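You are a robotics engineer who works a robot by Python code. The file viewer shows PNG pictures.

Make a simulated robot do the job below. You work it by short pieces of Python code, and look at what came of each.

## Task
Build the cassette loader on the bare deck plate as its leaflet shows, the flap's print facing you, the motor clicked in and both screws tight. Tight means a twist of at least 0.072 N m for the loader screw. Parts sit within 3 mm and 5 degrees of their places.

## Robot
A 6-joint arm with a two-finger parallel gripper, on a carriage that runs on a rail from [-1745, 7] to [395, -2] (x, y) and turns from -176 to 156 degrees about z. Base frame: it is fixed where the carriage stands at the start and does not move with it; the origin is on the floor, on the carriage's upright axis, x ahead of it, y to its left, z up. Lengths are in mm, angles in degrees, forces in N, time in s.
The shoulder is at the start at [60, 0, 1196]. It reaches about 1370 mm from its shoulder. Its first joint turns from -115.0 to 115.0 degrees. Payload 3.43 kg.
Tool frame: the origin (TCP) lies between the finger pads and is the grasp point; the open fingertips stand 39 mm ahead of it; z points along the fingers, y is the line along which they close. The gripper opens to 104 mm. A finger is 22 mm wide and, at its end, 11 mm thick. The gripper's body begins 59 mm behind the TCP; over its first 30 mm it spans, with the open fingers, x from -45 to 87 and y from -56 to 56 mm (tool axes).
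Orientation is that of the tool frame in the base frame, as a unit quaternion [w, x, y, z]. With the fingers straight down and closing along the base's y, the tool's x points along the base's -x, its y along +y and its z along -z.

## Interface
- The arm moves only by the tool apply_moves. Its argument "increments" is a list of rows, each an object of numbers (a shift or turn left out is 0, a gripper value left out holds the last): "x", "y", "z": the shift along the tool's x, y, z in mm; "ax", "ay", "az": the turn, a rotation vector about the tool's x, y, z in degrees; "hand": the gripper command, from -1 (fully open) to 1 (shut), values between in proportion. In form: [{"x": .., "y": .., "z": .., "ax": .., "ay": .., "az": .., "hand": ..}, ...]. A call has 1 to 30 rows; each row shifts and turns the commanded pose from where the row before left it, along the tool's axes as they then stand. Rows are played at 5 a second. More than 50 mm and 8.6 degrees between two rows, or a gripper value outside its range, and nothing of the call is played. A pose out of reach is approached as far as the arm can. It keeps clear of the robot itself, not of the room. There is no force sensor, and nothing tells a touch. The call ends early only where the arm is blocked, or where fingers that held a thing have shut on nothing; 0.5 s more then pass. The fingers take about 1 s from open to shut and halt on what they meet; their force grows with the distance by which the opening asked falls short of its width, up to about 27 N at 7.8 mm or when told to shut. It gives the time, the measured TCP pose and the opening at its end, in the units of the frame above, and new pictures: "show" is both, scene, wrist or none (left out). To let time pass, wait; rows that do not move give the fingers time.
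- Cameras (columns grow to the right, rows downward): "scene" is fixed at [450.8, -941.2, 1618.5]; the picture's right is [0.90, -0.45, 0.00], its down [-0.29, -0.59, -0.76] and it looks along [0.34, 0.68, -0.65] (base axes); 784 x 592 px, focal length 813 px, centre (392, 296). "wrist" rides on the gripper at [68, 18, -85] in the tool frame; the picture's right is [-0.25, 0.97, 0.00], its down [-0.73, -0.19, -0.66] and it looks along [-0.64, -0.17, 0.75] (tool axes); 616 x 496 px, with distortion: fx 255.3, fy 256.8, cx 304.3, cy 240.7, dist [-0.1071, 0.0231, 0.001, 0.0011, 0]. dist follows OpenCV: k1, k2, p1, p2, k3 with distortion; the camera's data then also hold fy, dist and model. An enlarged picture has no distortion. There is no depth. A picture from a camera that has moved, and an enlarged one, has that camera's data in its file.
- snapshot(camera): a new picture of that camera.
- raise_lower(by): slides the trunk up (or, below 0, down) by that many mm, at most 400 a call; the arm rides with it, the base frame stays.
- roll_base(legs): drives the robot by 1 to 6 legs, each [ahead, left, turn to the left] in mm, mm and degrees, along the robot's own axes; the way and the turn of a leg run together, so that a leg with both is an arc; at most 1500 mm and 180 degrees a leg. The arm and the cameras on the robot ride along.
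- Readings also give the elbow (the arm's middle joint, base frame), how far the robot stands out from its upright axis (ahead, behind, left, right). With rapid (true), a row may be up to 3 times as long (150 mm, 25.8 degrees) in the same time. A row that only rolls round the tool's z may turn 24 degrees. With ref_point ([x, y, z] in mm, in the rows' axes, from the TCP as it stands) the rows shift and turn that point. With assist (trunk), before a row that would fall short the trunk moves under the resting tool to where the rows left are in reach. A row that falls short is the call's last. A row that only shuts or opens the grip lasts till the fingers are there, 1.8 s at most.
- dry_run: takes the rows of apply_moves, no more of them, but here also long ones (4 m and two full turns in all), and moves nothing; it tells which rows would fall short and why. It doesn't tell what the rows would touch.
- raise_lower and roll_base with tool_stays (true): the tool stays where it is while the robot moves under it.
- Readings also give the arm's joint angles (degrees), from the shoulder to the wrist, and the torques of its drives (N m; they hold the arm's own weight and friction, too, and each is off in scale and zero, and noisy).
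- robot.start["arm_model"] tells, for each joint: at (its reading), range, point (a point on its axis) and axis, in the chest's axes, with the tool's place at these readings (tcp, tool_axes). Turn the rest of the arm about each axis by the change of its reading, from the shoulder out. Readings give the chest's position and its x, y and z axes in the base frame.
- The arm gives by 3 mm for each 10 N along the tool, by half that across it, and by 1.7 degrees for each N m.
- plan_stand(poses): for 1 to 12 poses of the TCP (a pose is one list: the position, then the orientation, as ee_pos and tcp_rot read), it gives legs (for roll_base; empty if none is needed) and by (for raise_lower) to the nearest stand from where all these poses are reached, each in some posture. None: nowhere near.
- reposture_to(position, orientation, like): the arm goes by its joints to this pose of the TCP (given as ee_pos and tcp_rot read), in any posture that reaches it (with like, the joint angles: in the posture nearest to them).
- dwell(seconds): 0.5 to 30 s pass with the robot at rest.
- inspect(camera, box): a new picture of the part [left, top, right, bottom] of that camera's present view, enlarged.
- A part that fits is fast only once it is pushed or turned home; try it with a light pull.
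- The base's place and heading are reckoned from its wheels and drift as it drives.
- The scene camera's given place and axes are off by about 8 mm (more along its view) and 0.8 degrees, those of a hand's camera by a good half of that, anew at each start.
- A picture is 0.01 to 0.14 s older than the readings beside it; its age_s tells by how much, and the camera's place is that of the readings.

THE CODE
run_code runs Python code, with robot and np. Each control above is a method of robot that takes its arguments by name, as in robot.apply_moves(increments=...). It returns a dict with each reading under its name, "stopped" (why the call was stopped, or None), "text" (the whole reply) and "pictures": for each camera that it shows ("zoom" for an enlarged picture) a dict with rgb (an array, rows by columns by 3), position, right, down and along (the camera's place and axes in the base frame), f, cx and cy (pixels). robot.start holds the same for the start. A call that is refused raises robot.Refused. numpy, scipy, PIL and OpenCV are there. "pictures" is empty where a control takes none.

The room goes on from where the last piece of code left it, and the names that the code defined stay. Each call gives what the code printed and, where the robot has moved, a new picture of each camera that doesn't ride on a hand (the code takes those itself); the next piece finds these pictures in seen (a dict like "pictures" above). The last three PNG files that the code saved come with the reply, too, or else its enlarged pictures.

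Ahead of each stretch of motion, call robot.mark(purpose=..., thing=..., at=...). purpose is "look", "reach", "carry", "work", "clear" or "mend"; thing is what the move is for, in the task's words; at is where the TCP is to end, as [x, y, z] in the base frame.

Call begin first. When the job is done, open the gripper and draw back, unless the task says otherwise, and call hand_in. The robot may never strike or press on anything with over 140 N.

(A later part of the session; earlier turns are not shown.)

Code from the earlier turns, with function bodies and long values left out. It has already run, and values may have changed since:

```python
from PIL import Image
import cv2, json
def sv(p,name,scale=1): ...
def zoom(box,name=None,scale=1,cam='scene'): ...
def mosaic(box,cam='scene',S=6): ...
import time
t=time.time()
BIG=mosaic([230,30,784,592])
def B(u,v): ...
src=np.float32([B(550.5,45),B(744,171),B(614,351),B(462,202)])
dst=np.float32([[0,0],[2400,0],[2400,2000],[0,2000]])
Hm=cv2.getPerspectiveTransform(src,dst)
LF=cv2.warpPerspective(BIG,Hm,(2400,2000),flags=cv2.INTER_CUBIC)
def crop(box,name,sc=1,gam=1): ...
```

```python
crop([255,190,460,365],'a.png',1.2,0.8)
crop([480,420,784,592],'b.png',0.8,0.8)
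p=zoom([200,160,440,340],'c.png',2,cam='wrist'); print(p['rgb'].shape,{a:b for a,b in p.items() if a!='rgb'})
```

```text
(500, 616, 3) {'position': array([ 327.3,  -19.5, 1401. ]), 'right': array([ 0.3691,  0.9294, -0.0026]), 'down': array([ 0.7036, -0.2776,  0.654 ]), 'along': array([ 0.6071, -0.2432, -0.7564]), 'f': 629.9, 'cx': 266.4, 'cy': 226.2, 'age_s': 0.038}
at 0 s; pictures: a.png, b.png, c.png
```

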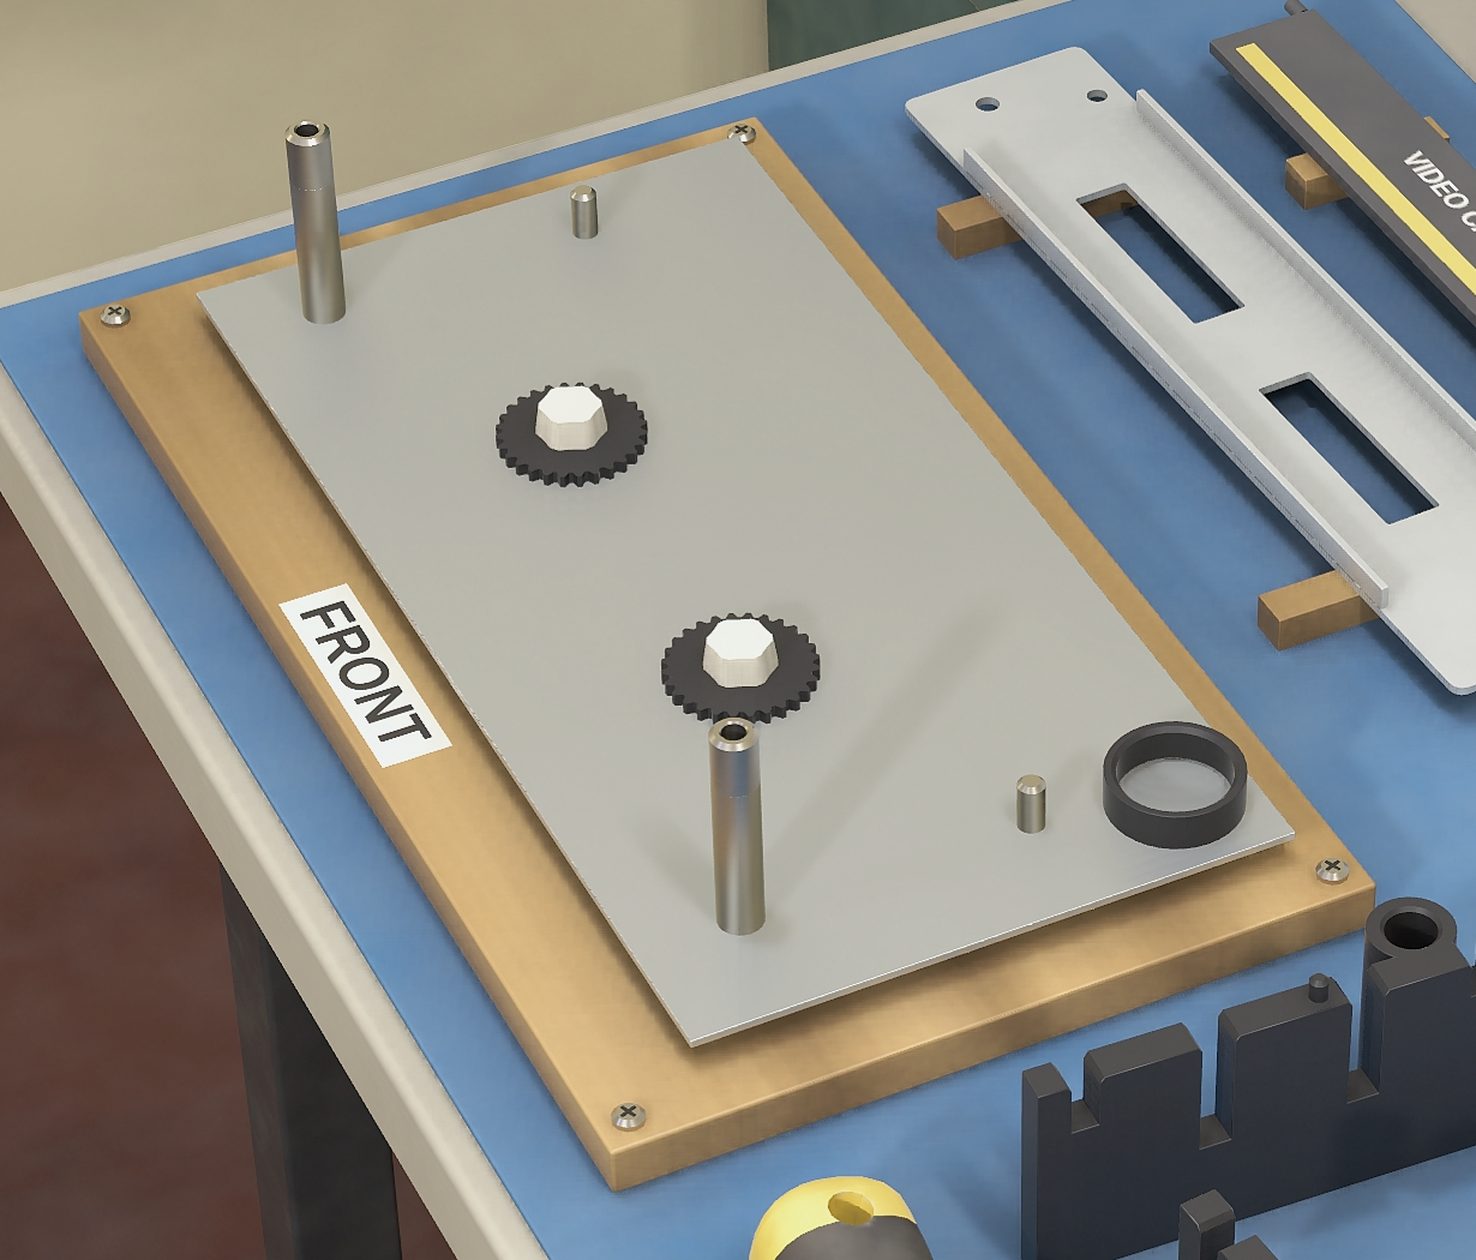

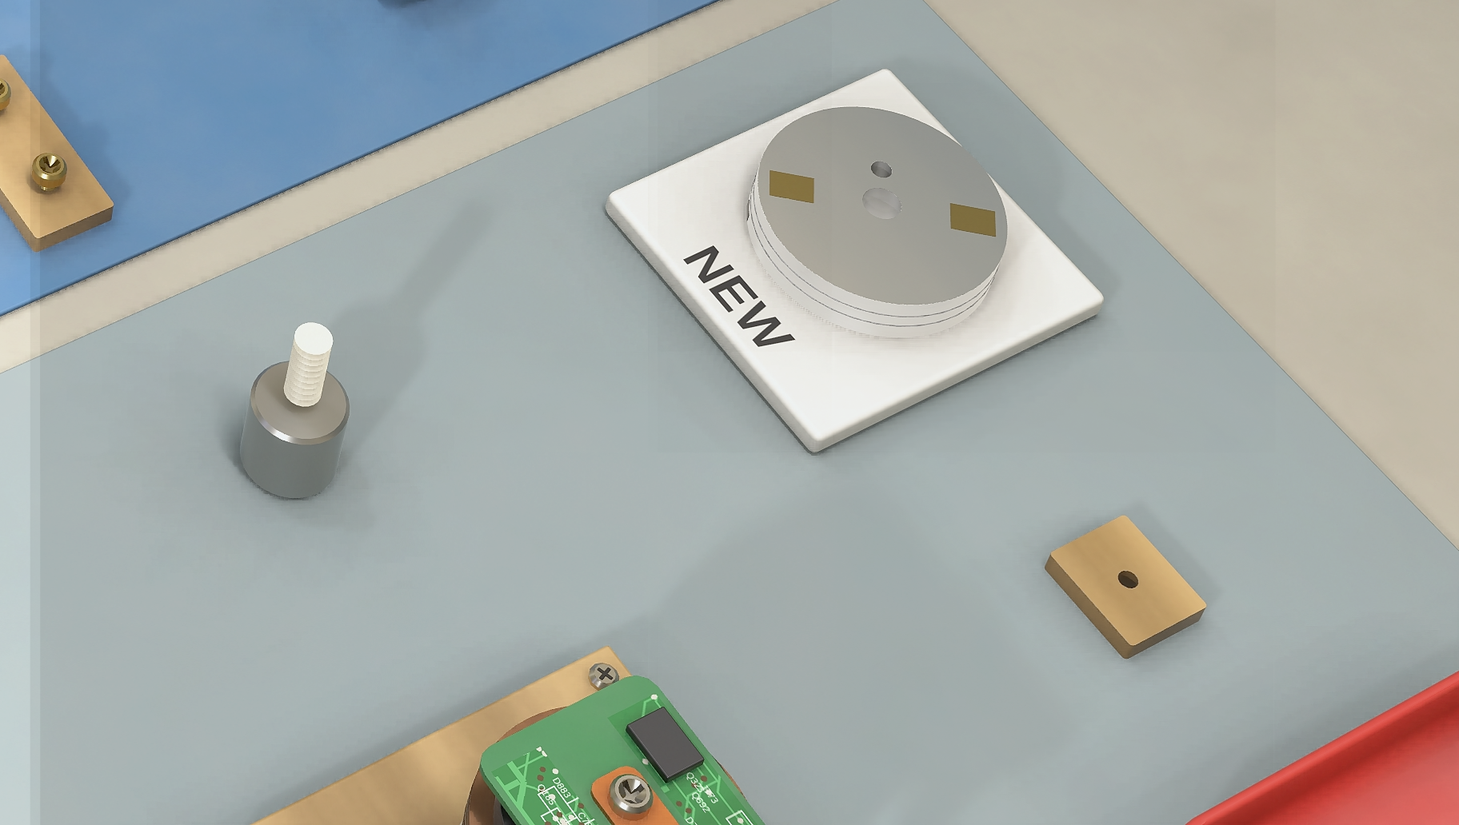

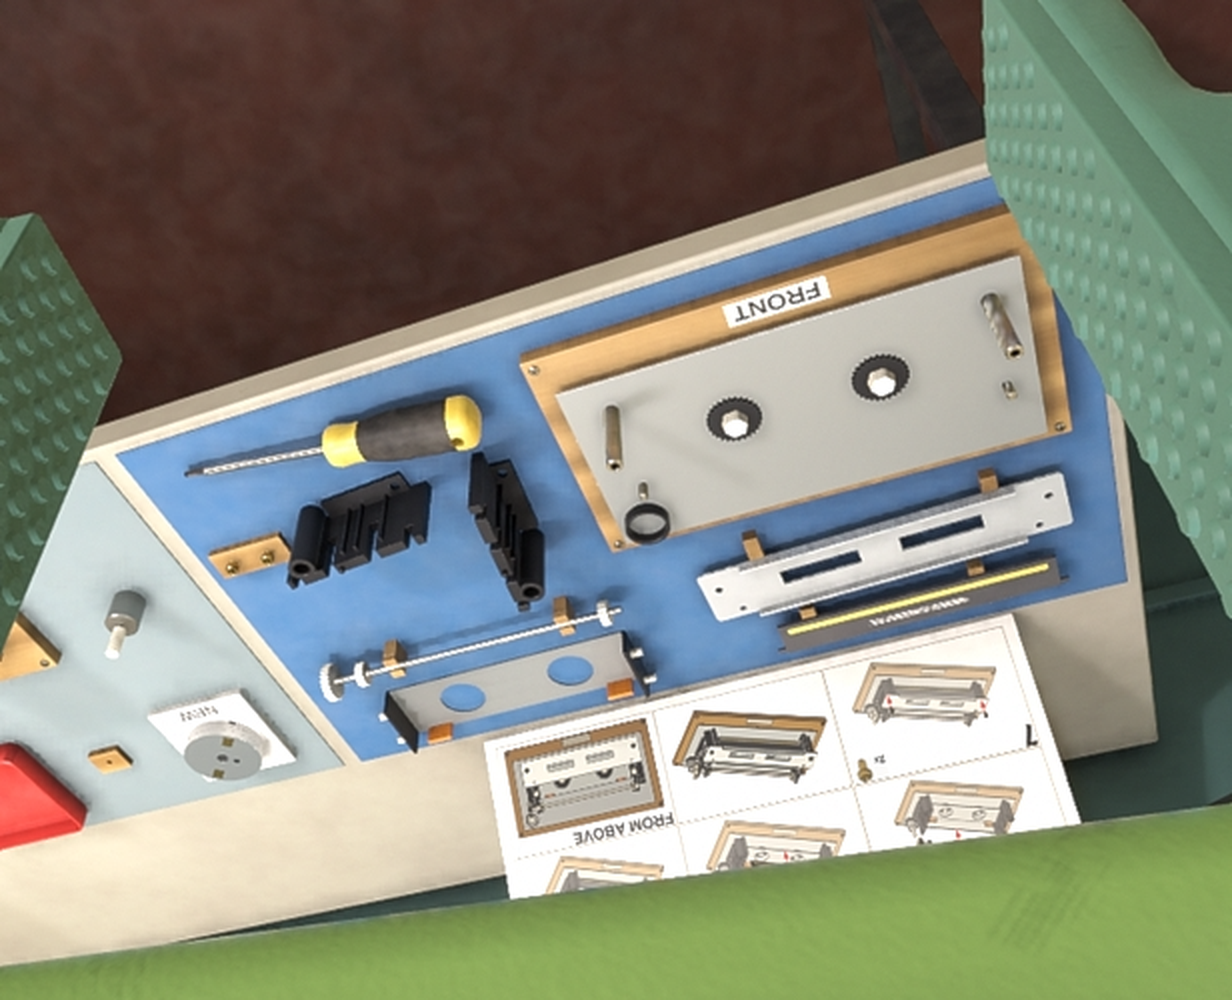

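```python
from scipy.spatial.transform import Rotation as Rot
from scipy.optimize import least_squares
np.set_printoptions(precision=2,suppress=True,linewidth=160)
def orth(M):
    U,_,Vt=np.linalg.svd(M); return U@Vt
def camR(p): return orth(np.stack([p['right'],p['down'],p['along']],1))
S0=robot.start['pictures']['scene']
def ray(p,u,v):
    d=camR(p)@np.array([(u-p['cx'])/p['f'],(v-p['cy'])/p['f'],1]); return np.array(p['position']),d/np.linalg.norm(d)
def tri(rays):
    A=np.zeros((3,3));b=np.zeros(3)
    for o,d in rays:
        M=np.eye(3)-np.outer(d,d);A+=M;b+=M@o
    X=np.linalg.solve(A,b)
    return X,[round(float(np.linalg.norm(np.cross(X-o,d))),2) for o,d in rays]
ca=lambda X,Y:(255+X/7.2,190+Y/7.2)
for n,s,wv in [('FR',ca(628,1112),(533,371)),('BR',ca(1332,867),(619,544)),('BL',ca(741,130),(1060,427)),('PL',ca(308,130),(1014,352)),('PR',ca(734,732),(615,465)),('worm',(480+313/4.8,420+338/4.8),(113,654)),
   ('deckFR',ca(691,1043),(555,394)),('deckFL',ca(197,293),(1020,256)),('tubeA',(345+763/7.2,300+137/7.2),(533,591)),('tubeB',(345+768/7.2,300+725/7.2),(302,568)),('tip',(345+585/7.2,300+1270/7.2),(185,473))]:
    print(n,*tri([ray(S0,*s),ray(p,wv[0]/2,wv[1]/2)]))
def q2R(q): return Rot.from_quat([q[1],q[2],q[3],q[0]]).as_matrix()
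def R2q(R):
    q=Rot.from_matrix(R).as_quat(); return [float(q[3]),float(q[0]),float(q[1]),float(q[2])]
W0=robot.start['pictures']['wrist']
Rt=q2R(robot.start['tcp_rot'])
print(Rt.T@(W0['position']-np.array(robot.start['ee_pos']))); print(np.round(Rt.T@camR(W0),4).tolist())
r=robot.snapshot(camera='wrist'); print(r.keys())
```

```text
FR [ 744.86 -182.46  820.92] [8.04, 8.04]
BR [ 900.34 -182.71  820.21] [9.73, 9.73]
BL [897.3   96.88 827.63] [10.32, 10.32]
PL [782.75  69.44 881.62] [8.96, 8.96]
PR [ 784.91 -148.63  875.82] [8.38, 8.38]
worm [ 843.4  -527.64  849.8 ] [8.22, 8.22]
deckFR [ 761.74 -175.31  825.94] [8.08, 8.08]
deckFL [759.78  88.55 833.72] [8.17, 8.17]
tubeA [ 885.85 -237.98  855.06] [9.11, 9.11]
tubeB [ 813.91 -366.3   852.93] [8.48, 8.48]
tip [ 748.95 -422.64  806.69] [7.98, 7.98]
[ 68.02  16.8  -85.8 ]
[[-0.2551, -0.7279, -0.6364], [0.9669, -0.1916, -0.1685], [0.0007, -0.6584, 0.7527]]
dict_keys(['stopped', 'text', 'taken', 'pictures'])
at 0 s; pictures: none, as the robot has not moved
```

```python
lib=r'''
import numpy as np, cv2, time, pickle
from PIL import Image
from scipy.spatial.transform import Rotation as Rot, Slerp
from scipy.optimize import least_squares
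A=lambda *a: np.array(a if len(a)>1 else a[0],float)
def unit(v): v=np.asarray(v,float); return v/np.linalg.norm(v,axis=-1,keepdims=True)
def rv(v): return Rot.from_rotvec(np.radians(v)).as_matrix()
def rvec(R): return np.degrees(Rot.from_matrix(R).as_rotvec())
def Rz(a): return rv([0,0,a])
def Ry(a): return rv([0,a,0])
def Rx(a): return rv([a,0,0])
DOWN=np.diag([-1.,1,-1])
def RD(yaw): return Rz(yaw)@DOWN
def hand(gap): return float(np.clip(1-2*gap/104.,-1,1))
class Shot:
    def __init__(s,name,cam,stop):
        s.name=name;s.cam=cam;s.stop=stop;s.tiles=[];SH[name]=s
        p=robot.snapshot(camera=cam)['pictures'][cam]
        s.raw=p['rgb'];s.p0=A(p['position']);s.R0=camR(p)
    def add(s,box):
        assert s.stop==len(LOG)-1,'moved since'
        p=robot.inspect(camera=s.cam,box=[float(b) for b in box])['pictures']['zoom']
        s.tiles.append((p['rgb'].astype(np.uint8),p['f'],p['cx'],p['cy']))
    def size(s): return (784,592) if s.cam=='scene' else (616,496)
    def cover(s,box,z=6):
        W,H=s.size();tw,th=W/z,H/z
        x0,y0,x1,y1=max(box[0],0),max(box[1],0),min(box[2],W),min(box[3],H)
        nx=max(1,int(np.ceil((x1-x0-4)/(tw-4))));ny=max(1,int(np.ceil((y1-y0-4)/(th-4))))
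        for l in (np.linspace(x0,x1-tw,nx) if nx>1 else [np.clip((x0+x1-tw)/2,0,W-tw)]):
            for t in (np.linspace(y0,y1-th,ny) if ny>1 else [np.clip((y0+y1-th)/2,0,H-th)]):
                s.add([l,t,l+tw,t+th])
        return s
    def pose(s): return campose(s)
    def rawpx(s,X):
        o,R=s.pose();c=(np.atleast_2d(X)-o)@R;return s.dir2raw(c)
    def dir2raw(s,c):
        x=c[...,0]/c[...,2];y=c[...,1]/c[...,2]
        if s.cam=='scene': return np.stack([392+813.3*x,296+813.3*y],-1)
        r2=x*x+y*y;k=1-0.1071*r2+0.0231*r2*r2
        return np.stack([304.3+255.3*(x*k+2*.001*x*y+.0011*(r2+2*x*x)),240.7+256.8*(y*k+.001*(r2+2*y*y)+2*.0011*x*y)],-1)
    def at(s,X,rad=0,z=6):
        u=s.rawpx(X)[0];o,R=s.pose();m=rad*(813 if s.cam=='scene' else 270)/((A(X)-o)@R[:,2])
        return s.cover([u[0]-m,u[1]-m,u[0]+m,u[1]+m],z)
    def sample(s,c):
        u=s.dir2raw(c).astype(np.float32)-0.5
        out=cv2.remap(s.raw.astype(np.uint8),u[...,0],u[...,1],cv2.INTER_CUBIC)
        x=c[...,0]/c[...,2];y=c[...,1]/c[...,2];L=[]
        for im,f,cx,cy in s.tiles:
            u=(x*f+cx-.5).astype(np.float32);v=(y*f+cy-.5).astype(np.float32)
            m=(u>1)&(v>1)&(u<im.shape[1]-2)&(v<im.shape[0]-2)&(c[...,2]>0)
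            if m.any(): L.append((round(np.log(f)*2.5),m.sum(),len(L),im,u,v,m))
        for _,_,_,im,u,v,m in sorted(L,key=lambda t:t[:3]):
            out[m]=cv2.remap(im,u,v,cv2.INTER_CUBIC)[m]
        return out
class View:
    # virtual upright view of shot, centred on X, w x h mm, ppm px per mm ; top=True: rectified on the plane z=X[2] (up=+x, right=-y)
    def __init__(v,s,X,w,h=None,ppm=8,gam=0.7,top=False):
        s=SH[s] if isinstance(s,str) else s
        h=h or w;v.s=s;X=A(X);o,R=s.pose();W,H=int(w*ppm),int(h*ppm)
        if top: r=A(0,-1,0);d=A(-1,0,0)
        else:
            a=unit(X-o);r=unit(np.cross(a,[0,0,1]));d=np.cross(a,r)
        v.M=R.T@np.stack([r/ppm,d/ppm,X-o-r*W/2/ppm-d*H/2/ppm],1)
        U,V=np.meshgrid(np.arange(W)+.5,np.arange(H)+.5)
        v.clean=s.sample(np.stack([U,V,np.ones_like(U)],-1)@v.M.T)
        v.im=np.ascontiguousarray((255*(v.clean/255.)**gam).astype(np.uint8));v.off=A(0,0);v.label=s.name
    def dirc(v,u,w): return unit(v.M@A(u-v.off[0],w-v.off[1],1))
    def ray(v,u,w): o,R=v.s.pose();return o,R@v.dirc(u,w)
    def onz(v,u,w,z): o,d=v.ray(u,w);return o+d*(z-o[2])/d[2]
    def px(v,X):
        o,R=v.s.pose();h=((np.atleast_2d(X)-o)@R)@np.linalg.inv(v.M).T;return h[:,:2]/h[:,2:]
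    def dots(v,X,col=(255,0,0),r=1):
        for u in v.px(X):
            if np.abs(u).max()<1e4: cv2.circle(v.im,tuple(int(round(k)) for k in (u-.5)*16),int(r*16),col,-1,cv2.LINE_AA,4)
        return v
    def line(v,X,col=(255,0,0)):
        cv2.polylines(v.im,[np.round((v.px(X)-.5)*16).astype(np.int32)],False,col,1,cv2.LINE_AA,4);return v
def sheet(vs,name='a.png',W=1400):
    x=y=hh=0
    for v in vs:
        h,w=v.im.shape[:2]
        if x+w>W and x>0: x=0;y+=hh;hh=0
        v.off=A(x,y);x+=w;hh=max(hh,h)
    out=np.zeros((y+hh,int(max(v.off[0]+v.im.shape[1] for v in vs)),3),np.uint8)
    for v in vs:
        h,w=v.im.shape[:2];x,y=v.off.astype(int);out[y:y+h,x:x+w]=v.im
        cv2.rectangle(out,(int(x),int(y)),(int(x+w),int(y+h)),(0,0,0),1)
        cv2.putText(out,v.label,(int(x+3),int(y+14)),0,0.5,(255,0,255),1,cv2.LINE_AA)
    Image.fromarray(out).save(name);SHEETS[name[0]]=vs
def which(sh,u,w):
    for v in SHEETS[sh]:
        h,ww=v.im.shape[:2]
        if v.off[0]<=u<v.off[0]+ww and v.off[1]<=w<v.off[1]+h: return v
def pray(sh,u,w): return which(sh,u,w).ray(u,w)
def pz(sh,u,w,z): return which(sh,u,w).onz(u,w,z)
def obs(sh,name,*uv,sig=1):
    for u,w in uv:
        v=which(sh,u,w);OBS[(v.s.name,name)]=(v.dirc(u,w),sig)
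def circ(c,r,n=48,ax=(0,0,1)):
    ax=unit(ax);e1=unit(np.cross(ax,[1,0,0] if abs(ax[0])<.9 else [0,1,0]));e2=np.cross(ax,e1)
    t=np.linspace(0,2*np.pi,n+1)[:,None];return A(c)+r*(np.cos(t)*e1+np.sin(t)*e2)
def campose(s,C=None):
    C=C or CAL
    if s.cam=='scene':
        c=C['scene'];return s.p0+c[:3],rv(c[3:])@s.R0
    c=C['wrist'];n=C.get(s.stop,np.zeros(6))
    return s.p0+s.R0@c[:3]+n[:3],rv(n[3:])@s.R0@rv(c[3:])
# ---- motion
def rows_for(poses,hands=None):
    p,R=CMD['p'].copy(),CMD['R'].copy();rows=[]
    for i,(q,Q) in enumerate(poses):
        d=R.T@(q-p);a=rvec(R.T@Q)
        row={k:round(float(x),4) for k,x in zip(['x','y','z','ax','ay','az'],[*d,*a]) if abs(x)>5e-5}
        if hands is not None and hands[i] is not None: row['hand']=float(hands[i])
        if not row: row={'x':0.0}
        rows.append(row);p,R=q,Q
    return rows
def path(wps,step=40,astep=7.5,blend=25):
    P=[CMD['p']]+[A(w[0]) for w in wps];Rs=[CMD['R']]
    for w in wps: Rs.append(Rs[-1] if w[1] is None else w[1])
    L=[max(np.linalg.norm(P[i+1]-P[i])/(wps[i][2] if len(wps[i])>2 else step),np.linalg.norm(rvec(Rs[i].T@Rs[i+1]))/astep,1e-3) for i in range(len(wps))]
    T=np.r_[0,np.cumsum(L)];n=int(np.ceil(T[-1]+(1.2 if T[-1]>1 else 0)))
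    w=np.ones(n)
    if n>=3: w[0]=w[-1]=0.4
    t=np.cumsum(w)/w.sum()*T[-1];t[-1]=T[-1];sl=Slerp(T,Rot.from_matrix(Rs));P=np.array(P)
    f=lambda x:np.array([np.interp(x,T,P[:,k]) for k in range(3)])
    out=[]
    for x in t:
        b=min(0.5 if blend else 0,x,T[-1]-x)
        out.append((np.mean([f(x+e*b) for e in (-1,-.5,0,.5,1)],0),sl(min(x,T[-1])).as_matrix()))
    return out
def report(r):
    LOG.append(dict(r={k:v for k,v in r.items() if k!='pictures'},p=CMD['p'].copy(),R=CMD['R'].copy()))
    print('stop',len(LOG)-1,'t',r['t'],'ee',r['ee_pos'],'d',A(r['ee_pos'])-CMD['p'],'dR',rvec(q2R(r['tcp_rot'])@CMD['R'].T),'gap',r['finger_gap'],'STOPPED' if r['stopped'] else '',r['stopped'] or '')
    print('   q',r['joint angles'],'tau',r['joint torques'],'chest',r['chest position'])
def play(poses,hands=None,**kw):
    for i in range(0,len(poses),30):
        rows=rows_for(poses[i:i+30],None if hands is None else hands[i:i+30])
        r=robot.apply_moves(increments=rows,**kw)
        CMD['p'],CMD['R']=poses[i:i+30][-1][0].copy(),poses[i:i+30][-1][1].copy();report(r)
        if r['stopped']: print(r['text']);raise RuntimeError('stopped')
    return r
def move(wps,gap=None,gap_from=0,**kw):
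    ps=path(wps,**kw);hs=None
    if gap is not None: hs=[hand(gap) if i>=min(gap_from,len(ps)-1) else None for i in range(len(ps))]
    return play(ps,hs)
def go(p,R=None,**kw): return move([(p,R)],**kw)
def grip(gap):
    r=robot.apply_moves(increments=[{'hand':hand(gap)}]);report(r);return r
def dry(wps,**kw):
    ps=path(wps,**kw);k=int(np.ceil(len(ps)/30));ps=ps[::-1][::k][::-1]
    print(robot.dry_run(increments=rows_for(ps))['text'])
def wshot(z=3,box=(0,0,616,350)):
    n=len(LOG)-1;s=Shot('w%d'%n,'wrist',n)
    if z: s.cover(box,z)
    return s
def sshot():
    n=len(LOG)-1;return Shot('s%d'%n,'scene',n)
def mark(purpose,thing,at): robot.mark(purpose=purpose,thing=thing,at=[round(float(a),1) for a in at])
'''
open('lib.py','w').write(lib); exec(lib)
SH={};SHEETS={};OBS={};CAL={'scene':np.zeros(6),'wrist':np.zeros(6)}
CMD={'p':A(robot.start['ee_pos']),'R':q2R(robot.start['tcp_rot'])}
LOG=[];report(robot.start)
t=time.time()
s0=sshot().cover([235,170,720,540]); print(time.time()-t)
w0=wshot(6,(195,180,430,325)); print(time.time()-t,len(w0.tiles),[x[1:] for x in w0.tiles])
dry([((650,-260,1080),RD(-7)),((843,-528,930),RD(0))])
```

```text
stop 0 t 0.0 ee [392.3, -44.3, 1314.8] d [0. 0. 0.] dR [0. 0. 0.] gap 103.9  
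   q [7.6, -0.4, 0.0, 146.7, -0.1, 34.0, -0.5] tau [-0.27, -12.98, 0.04, -11.73, 0.01, 0.08, -0.07] chest [-0.1, 0.6, 1195.2]
14.248315811157227
19.70730948448181 6 [(1486.9, 654.5, 366.1), (1479.1, 654.2, -4.9), (1516.3, 258.6, 366.2), (1509.5, 258.6, -6.3), (1475.2, -133.2, 365.7), (1467.5, -132.5, -3.7)]
would fall short: row 9, 10, 11, 12, 13, 14, 15, 16, 17, 18, 19, 20, 21 (row 9: the arm would meet the robot's body; short by 29.0 mm and 0.0 degrees; no clear posture reaches the last pose from here; with assist the robot looks for a place from which the rows are in reach)
at 0 s; pictures: scene, 062_zoom.png, 063_zoom.png, 064_zoom.png
```

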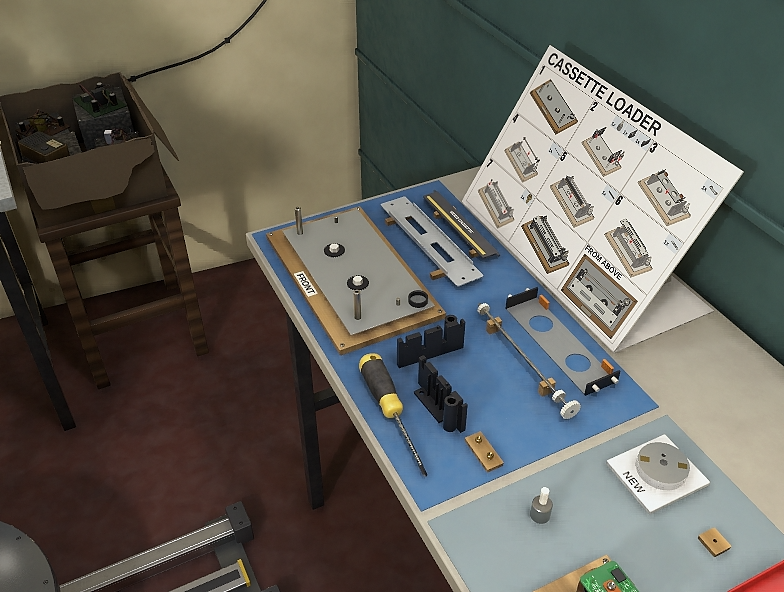

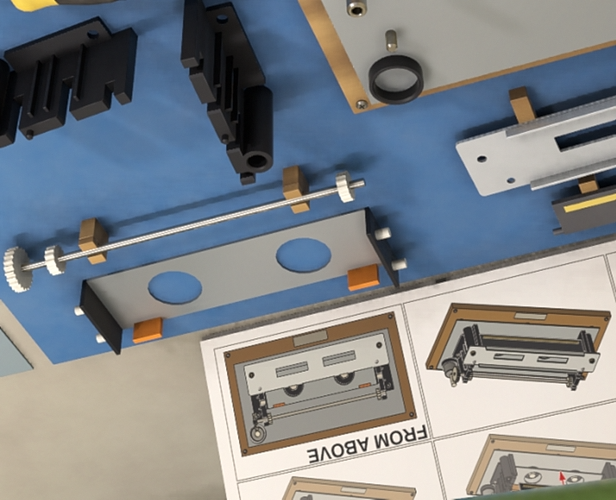

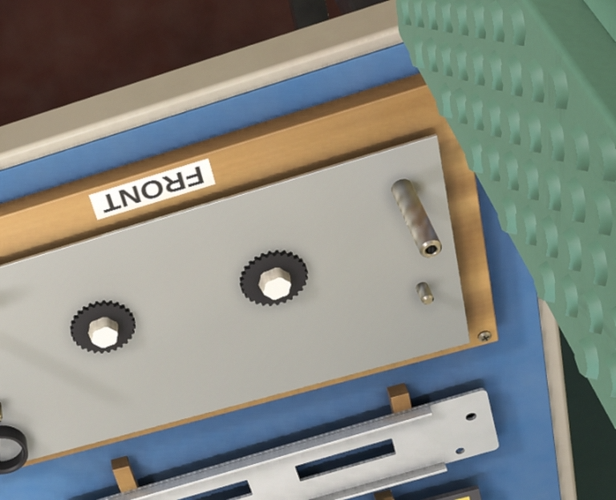

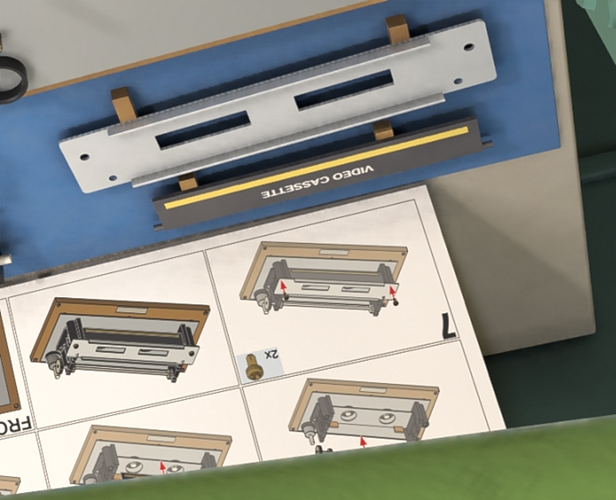

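```python
PS=lambda p,R:[*map(float,p),*R2q(R)]
poses=[PS((843,-528,860),RD(0)),PS((890,-156,880),RD(0)),PS((820,60,900),RD(0)),PS((850,-250,880),RD(-179)),PS((825,-340,880),RD(90)),PS((990,-320,850),RD(90)),PS((1010,-30,850),RD(90)),PS((790,-40,930),RD(90))]
print(robot.plan_stand(poses=poses)['text'])
for q in poses: print(q[:3],robot.plan_stand(poses=[q])['text'])
for p,R in [((650,-260,1080),RD(-7)),((650,-260,1200),RD(-7)),((650,-44,1080),RD(-7)),((800,-44,950),RD(-7)),((843,-528,930),RD(-30)),((843,-528,930),RD(0)),((843,-528,1200),RD(0))]:
    print(p,robot.dry_run(increments=rows_for([(A(p),R)]))['text'])
```

```text
legs: [[0.0, 0.0, -15.0]]
by: 0.0
[843.0, -528.0, 860.0] legs: [[78.9, -0.3, 0.0], [0.0, 0.0, -15.0]]
by: 0.0
[890.0, -156.0, 880.0] legs: []
by: 0.0
[820.0, 60.0, 900.0] legs: []
by: 0.0
[850.0, -250.0, 880.0] legs: []
by: 0.0
[825.0, -340.0, 880.0] legs: [[0.0, 0.0, -15.0]]
by: 0.0
[990.0, -320.0, 850.0] legs: [[78.9, -0.3, 0.0]]
by: 0.0
[1010.0, -30.0, 850.0] legs: [[78.9, -0.3, 0.0]]
by: 0.0
[790.0, -40.0, 930.0] legs: []
by: 0.0
(650, -260, 1080) would fall short: row 1 (row 1: the arm would meet the robot's body; short by 117.0 mm and 0.0 degrees; no clear posture reaches the last pose from here; it does with the tool turned by [-15.0, 2.0, 0.0] degrees about the base axes; with assist the robot looks for a place from which the rows are in reach)
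(650, -260, 1200) would fall short: row 1 (row 1: the arm would meet the robot's body; short by 103.0 mm and 0.0 degrees; no clear posture reaches the last pose from here; it does with the tool turned by [-15.0, 2.0, 0.0] degrees about the base axes; with assist the robot looks for a place from which the rows are in reach)
(650, -44, 1080) every row is in reach
(800, -44, 950) every row is in reach
(843, -528, 930) would fall short: row 1 (row 1: the arm would meet the robot's body; short by 558.0 mm and 17.0 degrees; no clear posture reaches the last pose from here; with assist the robot looks for a place from which the rows are in reach)
(843, -528, 930) would fall short: row 1 (row 1: the arm would meet the robot's body; short by 558.0 mm and 5.0 degrees; no clear posture reaches the last pose from here; with assist the robot looks for a place from which the rows are in reach)
(843, -528, 1200) would fall short: row 1 (row 1: the arm would meet the robot's body; short by 488.0 mm and 5.0 degrees; no clear posture reaches the last pose from here; with assist the robot looks for a place from which the rows are in reach)
at 0 s; pictures: scene
```

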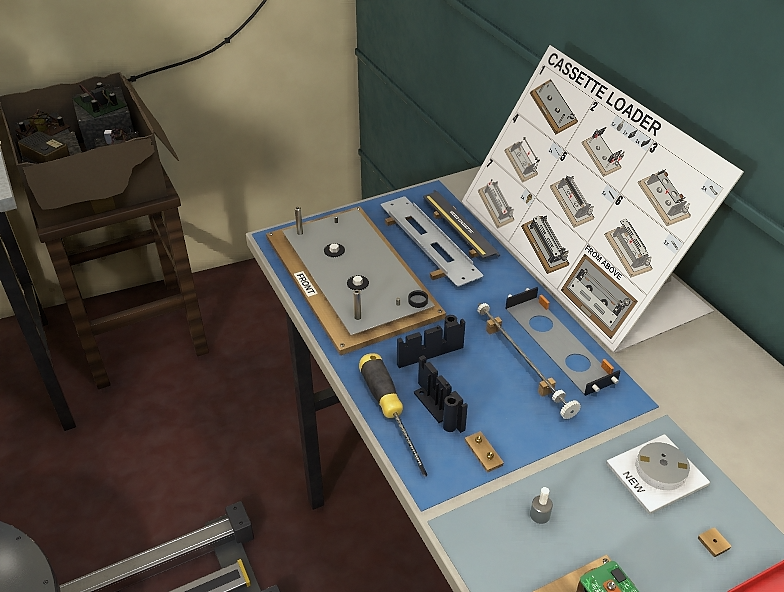

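```python
for rad in (600,800,980):
  for sg in (1,-1):
    az=list(range(0,84,3))
    ps=[(A(60+rad*np.cos(np.radians(sg*a)),rad*np.sin(np.radians(sg*a)),870),RD(sg*a)) for a in az]
    print(rad,sg,robot.dry_run(increments=rows_for(ps))['text'][:220])
ps=[(A(x,0,845),RD(90)) for x in range(900,1200,20)]
print(robot.dry_run(increments=rows_for(ps))['text'][:220])
```

```text
600 1 would fall short: row 1, 9, 10, 11, 12, 13, 14, 15, 16, 17, 18, 19, 20, 21, 22, 23, 24, 25, 26, 27, 28 (row 1: joint 3 at its end (1 is at the shoulder); short by 509.0 mm and 7.0 degrees; another posture of the arm reac
600 -1 would fall short: row 1, 9, 10, 11, 12, 13, 14, 15, 16, 17, 18, 19, 20, 21, 22, 23, 24, 25, 26, 27, 28 (row 1: joint 3 at its end (1 is at the shoulder); short by 509.0 mm and 7.0 degrees; another posture of the arm reac
800 1 would fall short: row 9, 10, 11, 12, 13, 14, 15, 16, 17, 18, 19, 20, 21, 22, 23, 24, 25, 26, 27, 28 (row 9: the arm would meet the robot's body; short by 37.0 mm and 3.0 degrees; another posture of the arm reaches the la
800 -1 would fall short: row 9, 10, 11, 12, 13, 14, 15, 16, 17, 18, 19, 20, 21, 22, 23, 24, 25, 26, 27, 28 (row 9: the arm would meet the robot's body; short by 42.0 mm and 3.0 degrees; another posture of the arm reaches the la
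980 1 would fall short: row 9, 10, 11, 12, 13, 14, 15, 16, 17, 18, 19, 20, 21, 22, 23, 24, 25, 26, 27, 28 (row 9: the arm would meet the robot's body; short by 47.0 mm and 3.0 degrees; another posture of the arm reaches the la
980 -1 would fall short: row 9, 10, 11, 12, 13, 14, 15, 16, 17, 18, 19, 20, 21, 22, 23, 24, 25, 26, 27, 28 (row 9: the arm would meet the robot's body; short by 48.0 mm and 3.0 degrees; another posture of the arm reaches the la
every row is in reach
at 0 s; pictures: scene
```

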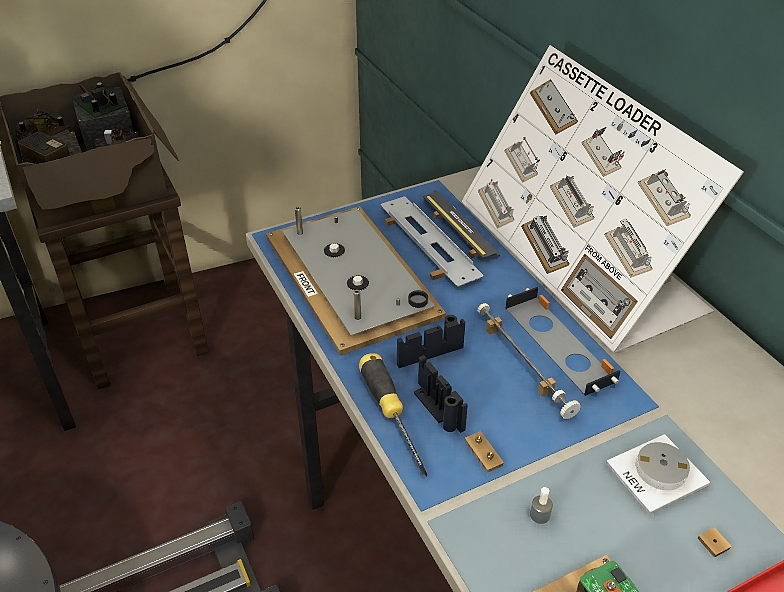

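```python
mark('reach','motor',(843,-528,860))
r=robot.roll_base(legs=[[0,0,-13.5]])
print(r['text'])
CMD['p']=A(r['ee_pos']);CMD['R']=q2R(r['tcp_rot']);report(r)
w1=wshot(0); w1.at((850,-200,820),330)
go((690,-250,1040),RD(-10))
w2=wshot(4); s2=sshot().cover([60,0,460,260],3)
sv(w2.raw,'a.png',1.5)
for s in (w0,w1,w2):
    r=LOG[s.stop]['r'];Rt=q2R(r['tcp_rot']);print(Rt.T@(s.p0-A(r['ee_pos'])),rvec(Rt.T@s.R0))
```

```text
t: 1.3
ee_pos: [370.4, -133.6, 1315.0]
tcp_rot: [-0.003, 0.176, 0.984, 0.0]
finger_gap: 103.9
joint angles: [7.6, -0.4, 0.0, 146.7, -0.1, 34.0, -0.5]
joint torques: [-1.0, -13.18, 0.39, -11.43, 0.06, -0.01, -0.07]
elbow: [97.2, -28.0, 1887.4]
trunk travel left (down, up): [-811.0, 179.0]
robot x, y, heading: [-0.8, -2.2, -13.1]
stands out: [639.0, 1954.0, 381.0, 579.0]
chest position: [-0.1, 0.6, 1195.2]
chest axes: [[0.9731, -0.2305, 0.0], [0.2305, 0.9731, 0.0], [0.0, 0.0, 1.0]]
stop 1 t 1.3 ee [370.4, -133.6, 1315.0] d [0. 0. 0.] dR [0. 0. 0.] gap 103.9  
   q [7.6, -0.4, 0.0, 146.7, -0.1, 34.0, -0.5] tau [-1.0, -13.18, 0.39, -11.43, 0.06, -0.01, -0.07] chest [-0.1, 0.6, 1195.2]
stop 2 t 4.4 ee [689.1, -251.5, 1039.6] d [-0.9 -1.5 -0.4] dR [-0.11  0.01 -0.1 ] gap 103.9  
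   q [7.3, 41.6, 0.0, 121.1, -0.1, 17.3, -10.4] tau [-1.23, -50.77, 0.37, -7.15, 0.07, 0.13, -0.01] chest [-0.3, 0.6, 1195.2]
[ 68.02  16.8  -85.8 ] [-28.81 -37.47  99.66]
[ 65.99  16.43 -85.33] [-28.95 -37.34  99.64]
[ 68.46  16.47 -88.25] [-28.86 -37.23  99.69]
at 4 s; pictures: scene, a.png
```

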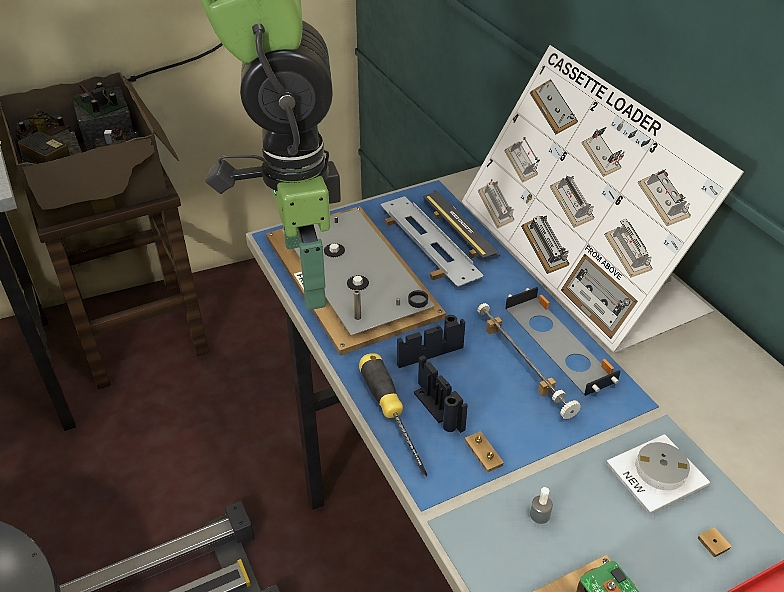

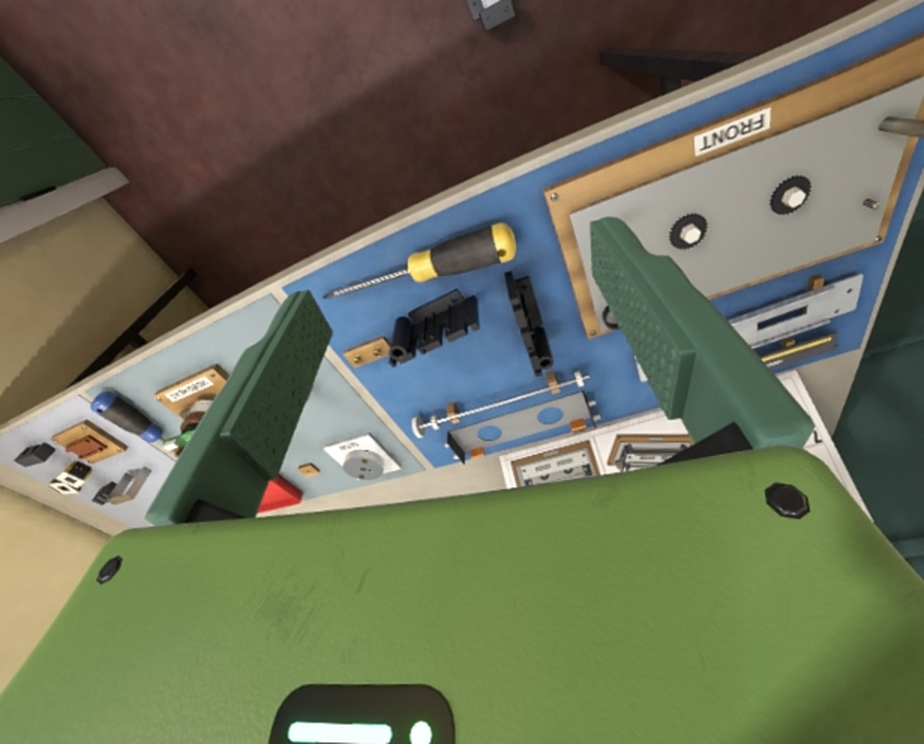

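```python
go((775,-405,975),RD(-10))
w3=wshot(4); s3=sshot().at(CMD['p']+A(0,0,40),90,4)
go((840,-525,925),RD(-10),gap=60)
w4=wshot(4); s4=sshot().at(CMD['p']+A(0,0,40),90,4)
sv(np.hstack([w3.raw[:380],w4.raw[:380]]),'a.png',1.3)
for s in (w3,w4):
    r=LOG[s.stop]['r'];Rt=q2R(r['tcp_rot']);print(Rt.T@(s.p0-A(r['ee_pos'])),rvec(Rt.T@s.R0))
```

```text
stop 3 t 6.0 ee [776.1, -404.2, 974.7] d [ 1.1  0.8 -0.3] dR [-0.11  0.01 -0.1 ] gap 103.9  
   q [15.2, 52.1, 0.0, 101.8, 0.0, 26.1, -18.4] tau [-0.8, -60.82, 0.49, -9.66, 0.04, 0.07, 0.02] chest [-0.2, 0.6, 1195.2]
stop 4 t 7.4 ee [841.3, -526.4, 925.8] d [ 1.3 -1.4  0.8] dR [ 0.01  0.11 -0.1 ] gap 60.3  
   q [19.9, 61.4, 0.0, 82.6, 0.1, 36.1, -23.1] tau [-0.84, -68.13, -0.26, -12.06, -0.07, 0.13, 0.03] chest [-0.2, 0.7, 1195.3]
[ 67.22  16.9  -87.25] [-28.9  -37.26  99.64]
[ 66.92  16.64 -84.87] [-28.84 -37.31  99.7 ]
at 7 s; pictures: scene, a.png
```

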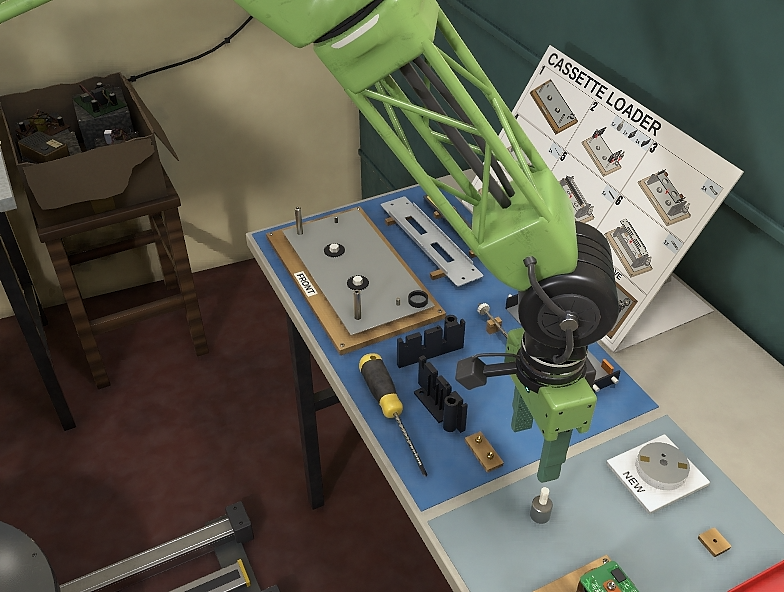

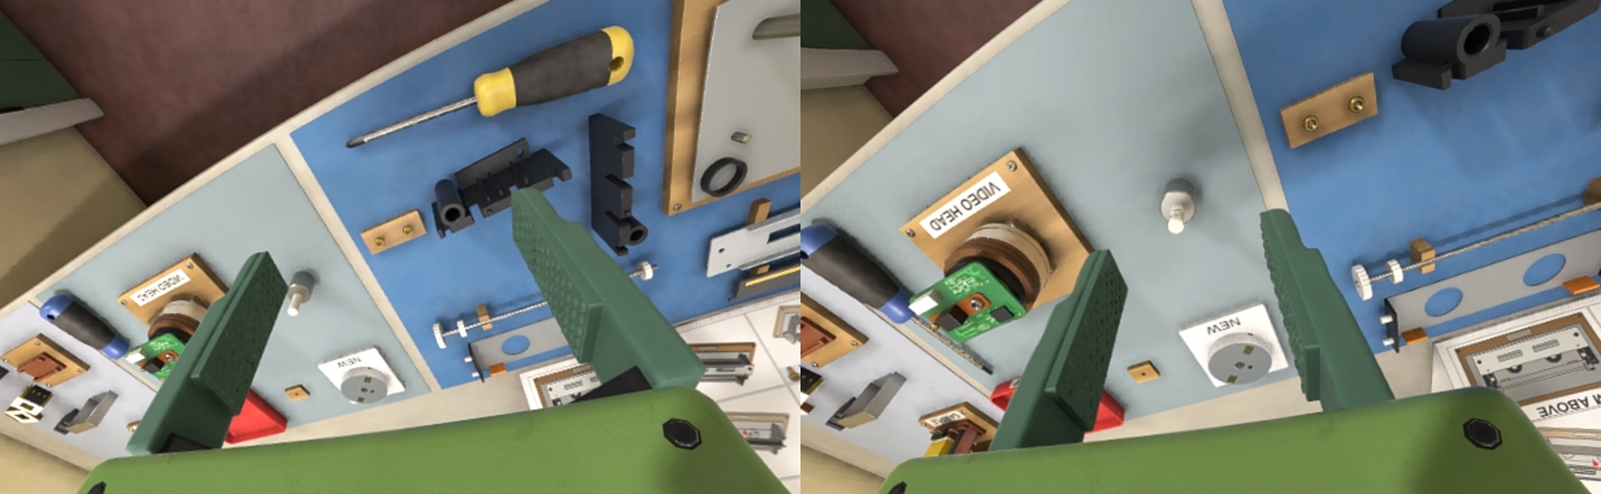

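```python
lib2=r'''
HEp=A(68,18,-85);HER=rv([-28.87,-37.32,99.67])
def toolpose(k,C=None):
    C=C or CAL;k=k%len(LOG);n=C.get(k,np.zeros(6));L=LOG[k]
    return L['p']+n[:3],rv(n[3:])@L['R']
def campose(s,C=None):
    C=C or CAL
    if s.cam=='scene':
        c=C['scene'];return s.p0+c[:3],rv(c[3:])@s.R0
    c=C['wrist'];p,R=toolpose(s.stop,C)
    return p+R@(HEp+c[:3]),R@rv(c[3:])@HER
def T2B(x,k=-1): p,R=toolpose(k);return p+A(x)@R.T
def B2T(x,k=-1): p,R=toolpose(k);return (A(x)-p)@R
def rawobs(sn,name,u,v,sig=4):
    if SH[sn].cam=='scene': d=A((u-392)/813.3,(v-296)/813.3,1)
    else:
        x=cv2.undistortPointsIter(np.array([[[u,v]]],float),A([[255.3,0,304.3],[0,256.8,240.7],[0,0,1]]),A(-0.1071,0.0231,0.001,0.0011,0),None,None,(3,50,1e-9))[0,0] if hasattr(cv2,'undistortPointsIter') else least_squares(lambda x:SH[sn].dir2raw(A(x[0],x[1],1))-A(u,v),[0,0]).x
        d=A(*x,1)
    OBS[(sn,name)]=(unit(d),sig)
def oray(sn,name,C=None):
    s=SH[sn];o,R=campose(s,C);d=R@OBS[(sn,name)][0]
    if name.startswith('T_'):
        p,Q=toolpose(s.stop,C);return Q.T@(o-p),Q.T@d
    return o,d
def tript(name): return tri([oray(*k) for k in OBS if k[1]==name])
PRI={0:(2,0.4)}
def BA(verbose=True,sp=0.4,sr=0.08,extra=None):
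    from collections import Counter
    cnt=Counter(k[1] for k in OBS);names=[n for n in cnt if cnt[n]>=2];keys=[k for k in OBS if k[1] in names]
    stops=sorted({SH[k[0]].stop for k in keys if SH[k[0]].cam=='wrist' or k[1].startswith('T_')})
    blocks=['scene','wrist']+stops;nb=len(blocks)
    x0=np.r_[np.concatenate([CAL.get(b,np.zeros(6)) for b in blocks]),np.concatenate([PT[n] if n in PT else tript(n)[0] for n in names])]
    sig=np.concatenate([[8,8,8,.8,.8,.8],[4,4,4,.5,.5,.5]]+[[PRI.get(k,(sp,sr))[0]]*3+[PRI.get(k,(sp,sr))[1]]*3 for k in stops])
    by={}
    for k in keys: by.setdefault(k[0],[]).append(k)
    pre={sn:(np.array([names.index(k[1]) for k in ks]),np.array([k[1].startswith('T_') for k in ks]),np.array([OBS[k][0] for k in ks]),np.array([OBS[k][1] for k in ks])) for sn,ks in by.items()}
    def res(x,detail=False):
        C={b:x[6*i:6*i+6] for i,b in enumerate(blocks)};X=x[6*nb:].reshape(-1,3);out=[x[:6*nb]/sig];D={}
        for sn,(ix,ist,d,sg) in pre.items():
            o,R=campose(SH[sn],C);Y=X[ix].copy()
            if ist.any(): p,Q=toolpose(SH[sn].stop,C);Y[ist]=p+Y[ist]@Q.T
            c=(Y-o)@R;dist=np.linalg.norm(c,axis=1);e1=unit(np.cross(d,[0,1,0]));e2=np.cross(d,e1)
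            e=np.stack([(c*e1).sum(1),(c*e2).sum(1)],1);D[sn]=np.linalg.norm(e,axis=1)
            if sn not in D0: D0[sn]=dist
            e=e*(D0[sn]/dist)[:,None]
            out.append((e/(sg*np.hypot(0.15,D0[sn]*(0.00015 if SH[sn].cam=='scene' else 0.0007)))[:,None]).ravel())
        if extra: out.append(extra(dict(zip(names,X))))
        return D if detail else np.concatenate(out)
    D0={}
    r=least_squares(res,x0,loss='soft_l1',f_scale=2,x_scale='jac')
    for i,b in enumerate(blocks): CAL[b]=r.x[6*i:6*i+6]
    for n,X in zip(names,r.x[6*nb:].reshape(-1,3)): PT[n]=X
    sd=np.sqrt(np.diag(np.linalg.pinv(r.jac.T@r.jac)));D=res(r.x,True)
    print('cost',round(r.cost,1),'dof',len(r.fun)-len(r.x))
    for i,b in enumerate(blocks):
        if verbose or i<2 or i>=nb-4: print(b,CAL[b],'+-',sd[6*i:6*i+6])
    print('big:',[(k,round(float(e),1)) for sn in by for k,e in zip(by[sn],D[sn]) if e>0.8])
    if verbose:
        for i,n in enumerate(names): print(n,PT[n],cnt[n],sd[6*nb+3*i:6*nb+3*i+3])
'''
open('lib2.py','w').write(lib2); exec(lib2); PT={}
for n,(u,v) in dict(sc1=(408,232),sc2=(380,242),worm=(291,311),wh=(294,391),tubeB=(452,213),tubeA=(635,235),BR=(678,207),tip=(347,144),mat1=(290,133)).items(): rawobs('w3',n,u/1.3,v/1.3)
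for n,(u,v) in dict(sc1=(1357,105),sc2=(1311,124),worm=(1176,226),wh=(1142,372),tubeB=(1478,39)).items(): rawobs('w4',n,u/1.3-616,v/1.3)
for n,(u,v) in dict(FR=(554,197),BR=(594,333),BL=(879,239),tubeB=(396,355),tubeA=(543,362),wh=(309,470),sc1=(377,353),sc2=(358,359),tip=(324,297),mat1=(283,291)).items(): rawobs('w2',n,u/1.5,v/1.5)
cb=lambda X,Y:(345+X/7.2,300+Y/7.2)
for n,(u,v) in dict(FR=ca(628,1112),BR=ca(1332,867),BL=ca(741,130),FL=ca(115,312),PL=ca(308,130),PR=ca(734,732),dFR=ca(691,1043),dFL=ca(197,293),sc1=cb(963,996),sc2=cb(1047,1109),wh=(480+1128/4.8,420+579/4.8),worm=(480+313/4.8,420+338/4.8),tubeA=cb(763,137),tubeB=cb(768,725),tip=cb(585,1270),mat1=(421,512)).items(): rawobs('s0',n,u,v,2 if n!='mat1' else 6)
for n,(u,v) in dict(FR=(533,371),BR=(619,544),BL=(1060,427),PL=(1014,352),PR=(615,465),worm=(113,654),dFR=(555,394),dFL=(1020,256),tubeA=(533,591),tubeB=(302,568),tip=(185,473),mat1=(116,455),wh=(111,760)).items(): OBS[('w0',n)]=(unit(A((u/2-266.4)/629.9,(v/2-226.2)/629.9,1)),3)
BA()
sheet([View(s,T2B((0,0,-20),SH[s].stop),130,160,3.5) for s in ('s2','s3','s4')])
```

```text
cost 20.7 dof 59
scene [ 0.11 -8.28 -2.59 -0.75  0.69 -0.81] +- [5.78 5.57 6.17 0.32 0.37 0.26]
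wrist [ 0.11  1.72 -0.51  0.35 -0.29  0.31] +- [3.76 3.87 3.8  0.33 0.32 0.23]
0 [ 0.32  0.44 -0.15  0.11 -0.01  0.03] +- [1.83 1.83 1.88 0.19 0.22 0.18]
2 [-0.23 -0.29  0.03 -0.06  0.03 -0.1 ] +- [0.41 0.42 0.39 0.08 0.08 0.09]
3 [ 0.4   0.58  0.02  0.06 -0.05  0.08] +- [0.4  0.46 0.38 0.08 0.08 0.09]
4 [-0.15 -0.2  -0.03 -0.02  0.01  0.  ] +- [0.39 0.4  0.39 0.08 0.08 0.08]
big: [(('w3', 'sc1'), 1.2), (('w3', 'worm'), 1.2), (('w3', 'wh'), 3.7), (('w3', 'tubeB'), 1.1), (('w4', 'worm'), 1.3), (('w2', 'FR'), 0.8), (('w2', 'BR'), 1.0), (('w2', 'tubeB'), 1.8), (('w2', 'wh'), 2.0), (('w2', 'sc2'), 2.0), (('w2', 'tip'), 0.8), (('w2', 'mat1'), 3.3), (('s0', 'mat1'), 1.3), (('w0', 'FR'), 0.8), (('w0', 'BR'), 0.9), (('w0', 'tubeA'), 1.3), (('w0', 'tubeB'), 0.9), (('w0', 'tip'), 1.0), (('w0', 'wh'), 1.3)]
sc1 [ 841.92 -422.37  794.34] 4 [4.29 4.29 4.34]
sc2 [ 842.03 -449.52  793.38] 4 [4.27 4.26 4.37]
worm [ 851.88 -544.68  831.76] 4 [4.13 4.09 4.32]
wh [1006.71 -666.98  787.08] 5 [4.6  4.25 4.9 ]
tubeB [ 824.38 -380.6   833.16] 5 [4.21 4.25 4.14]
tubeA [ 900.29 -249.75  831.64] 4 [4.53 4.39 4.44]
BR [ 917.54 -191.36  792.98] 4 [4.81 4.51 4.71]
tip [ 757.71 -436.99  785.59] 4 [4.24 4.31 4.22]
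mat1 [ 731.08 -474.82  779.94] 4 [4.27 4.35 4.45]
FR [ 757.93 -190.45  794.55] 3 [4.63 4.48 4.35]
BL [920.72  99.17 793.66] 3 [5.74 4.95 5.96]
PL [802.61  71.74 850.29] 2 [5.25 4.79 5.38]
PR [ 799.64 -156.06  850.7 ] 2 [4.6  4.58 4.49]
dFR [ 775.21 -183.61  799.88] 2 [4.67 4.64 4.49]
dFL [778.96  91.96 799.52] 2 [5.47 4.9  5.59]
at 7 s; pictures: a.png
```

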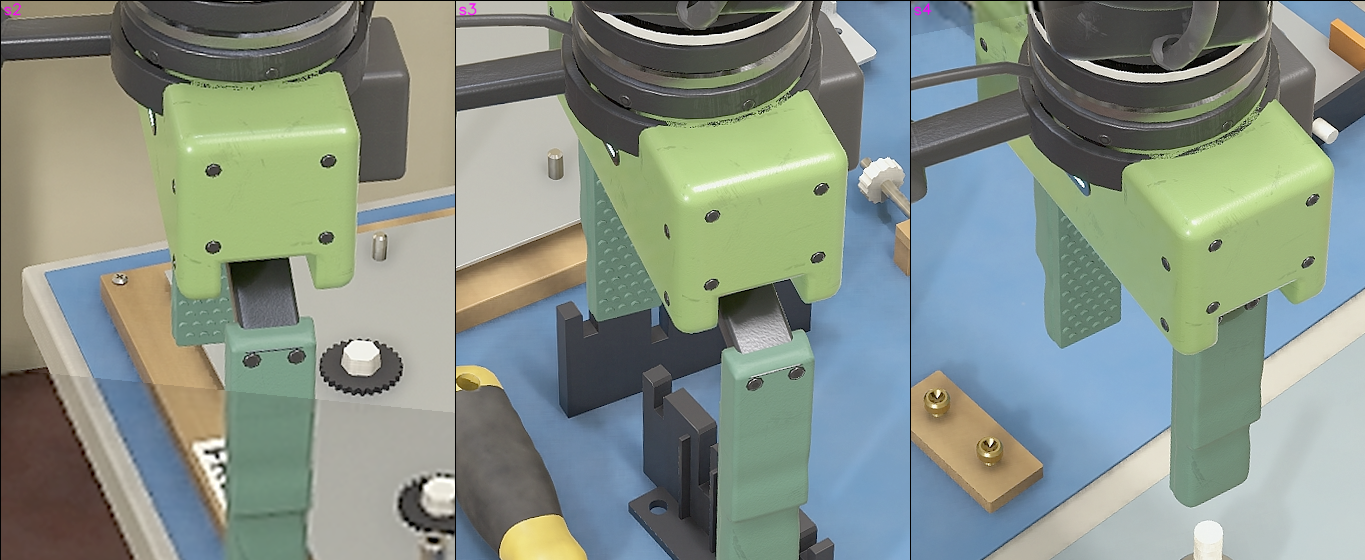

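```python
obs('a','T_b1',(212.5,170),(712,216),(1215,245.5))
obs('a','T_b2',(328,161),(821,189),(1311.5,200))
obs('a','T_b3',(212.5,246.5),(711,285.5),(1213,308))
obs('a','T_b4',(325.5,238),(817.5,257),(1308,262.5))
obs('a','T_b5',(667,297),(1165,325))
def visible(s,X):
    s=SH[s];u=s.rawpx(X)[0];W,H=s.size();o,R=s.pose();c=(X-o)@R
    if c[2]<=0 or np.hypot(c[0],c[1])/c[2]>1.9 or not(5<u[0]<W-5 and 5<u[1]<H-5): return False
    r,g,b=s.raw[int(u[1]),int(u[0])].astype(float)
    return not (g>r*1.15 and g>b*1.05)
def patches(names,shots,name='a.png',w=20,ppm=7,top=True,W=1400,gam=0.6):
    vs=[]
    for n in names:
        for s in shots:
            if visible(s,PT[n]):
                v=View(s,PT[n],w,w,ppm,top=top,gam=gam);v.label=s+' '+n;v.pt=n;vs.append(v)
    sheet(vs,name,W)
def pobs(sh,*uv,sig=1):
    for u,w in uv: obs(sh,which(sh,u,w).pt,(u,w),sig=sig)
patches(['sc1','sc2','worm','wh','tubeB','tubeA','BR','FR','BL','PL','PR','dFR','mat1'],['s0','w0','w1','w2','w3','w4'],'b.png')
```

```text
at 7 s; pictures: b.png
```

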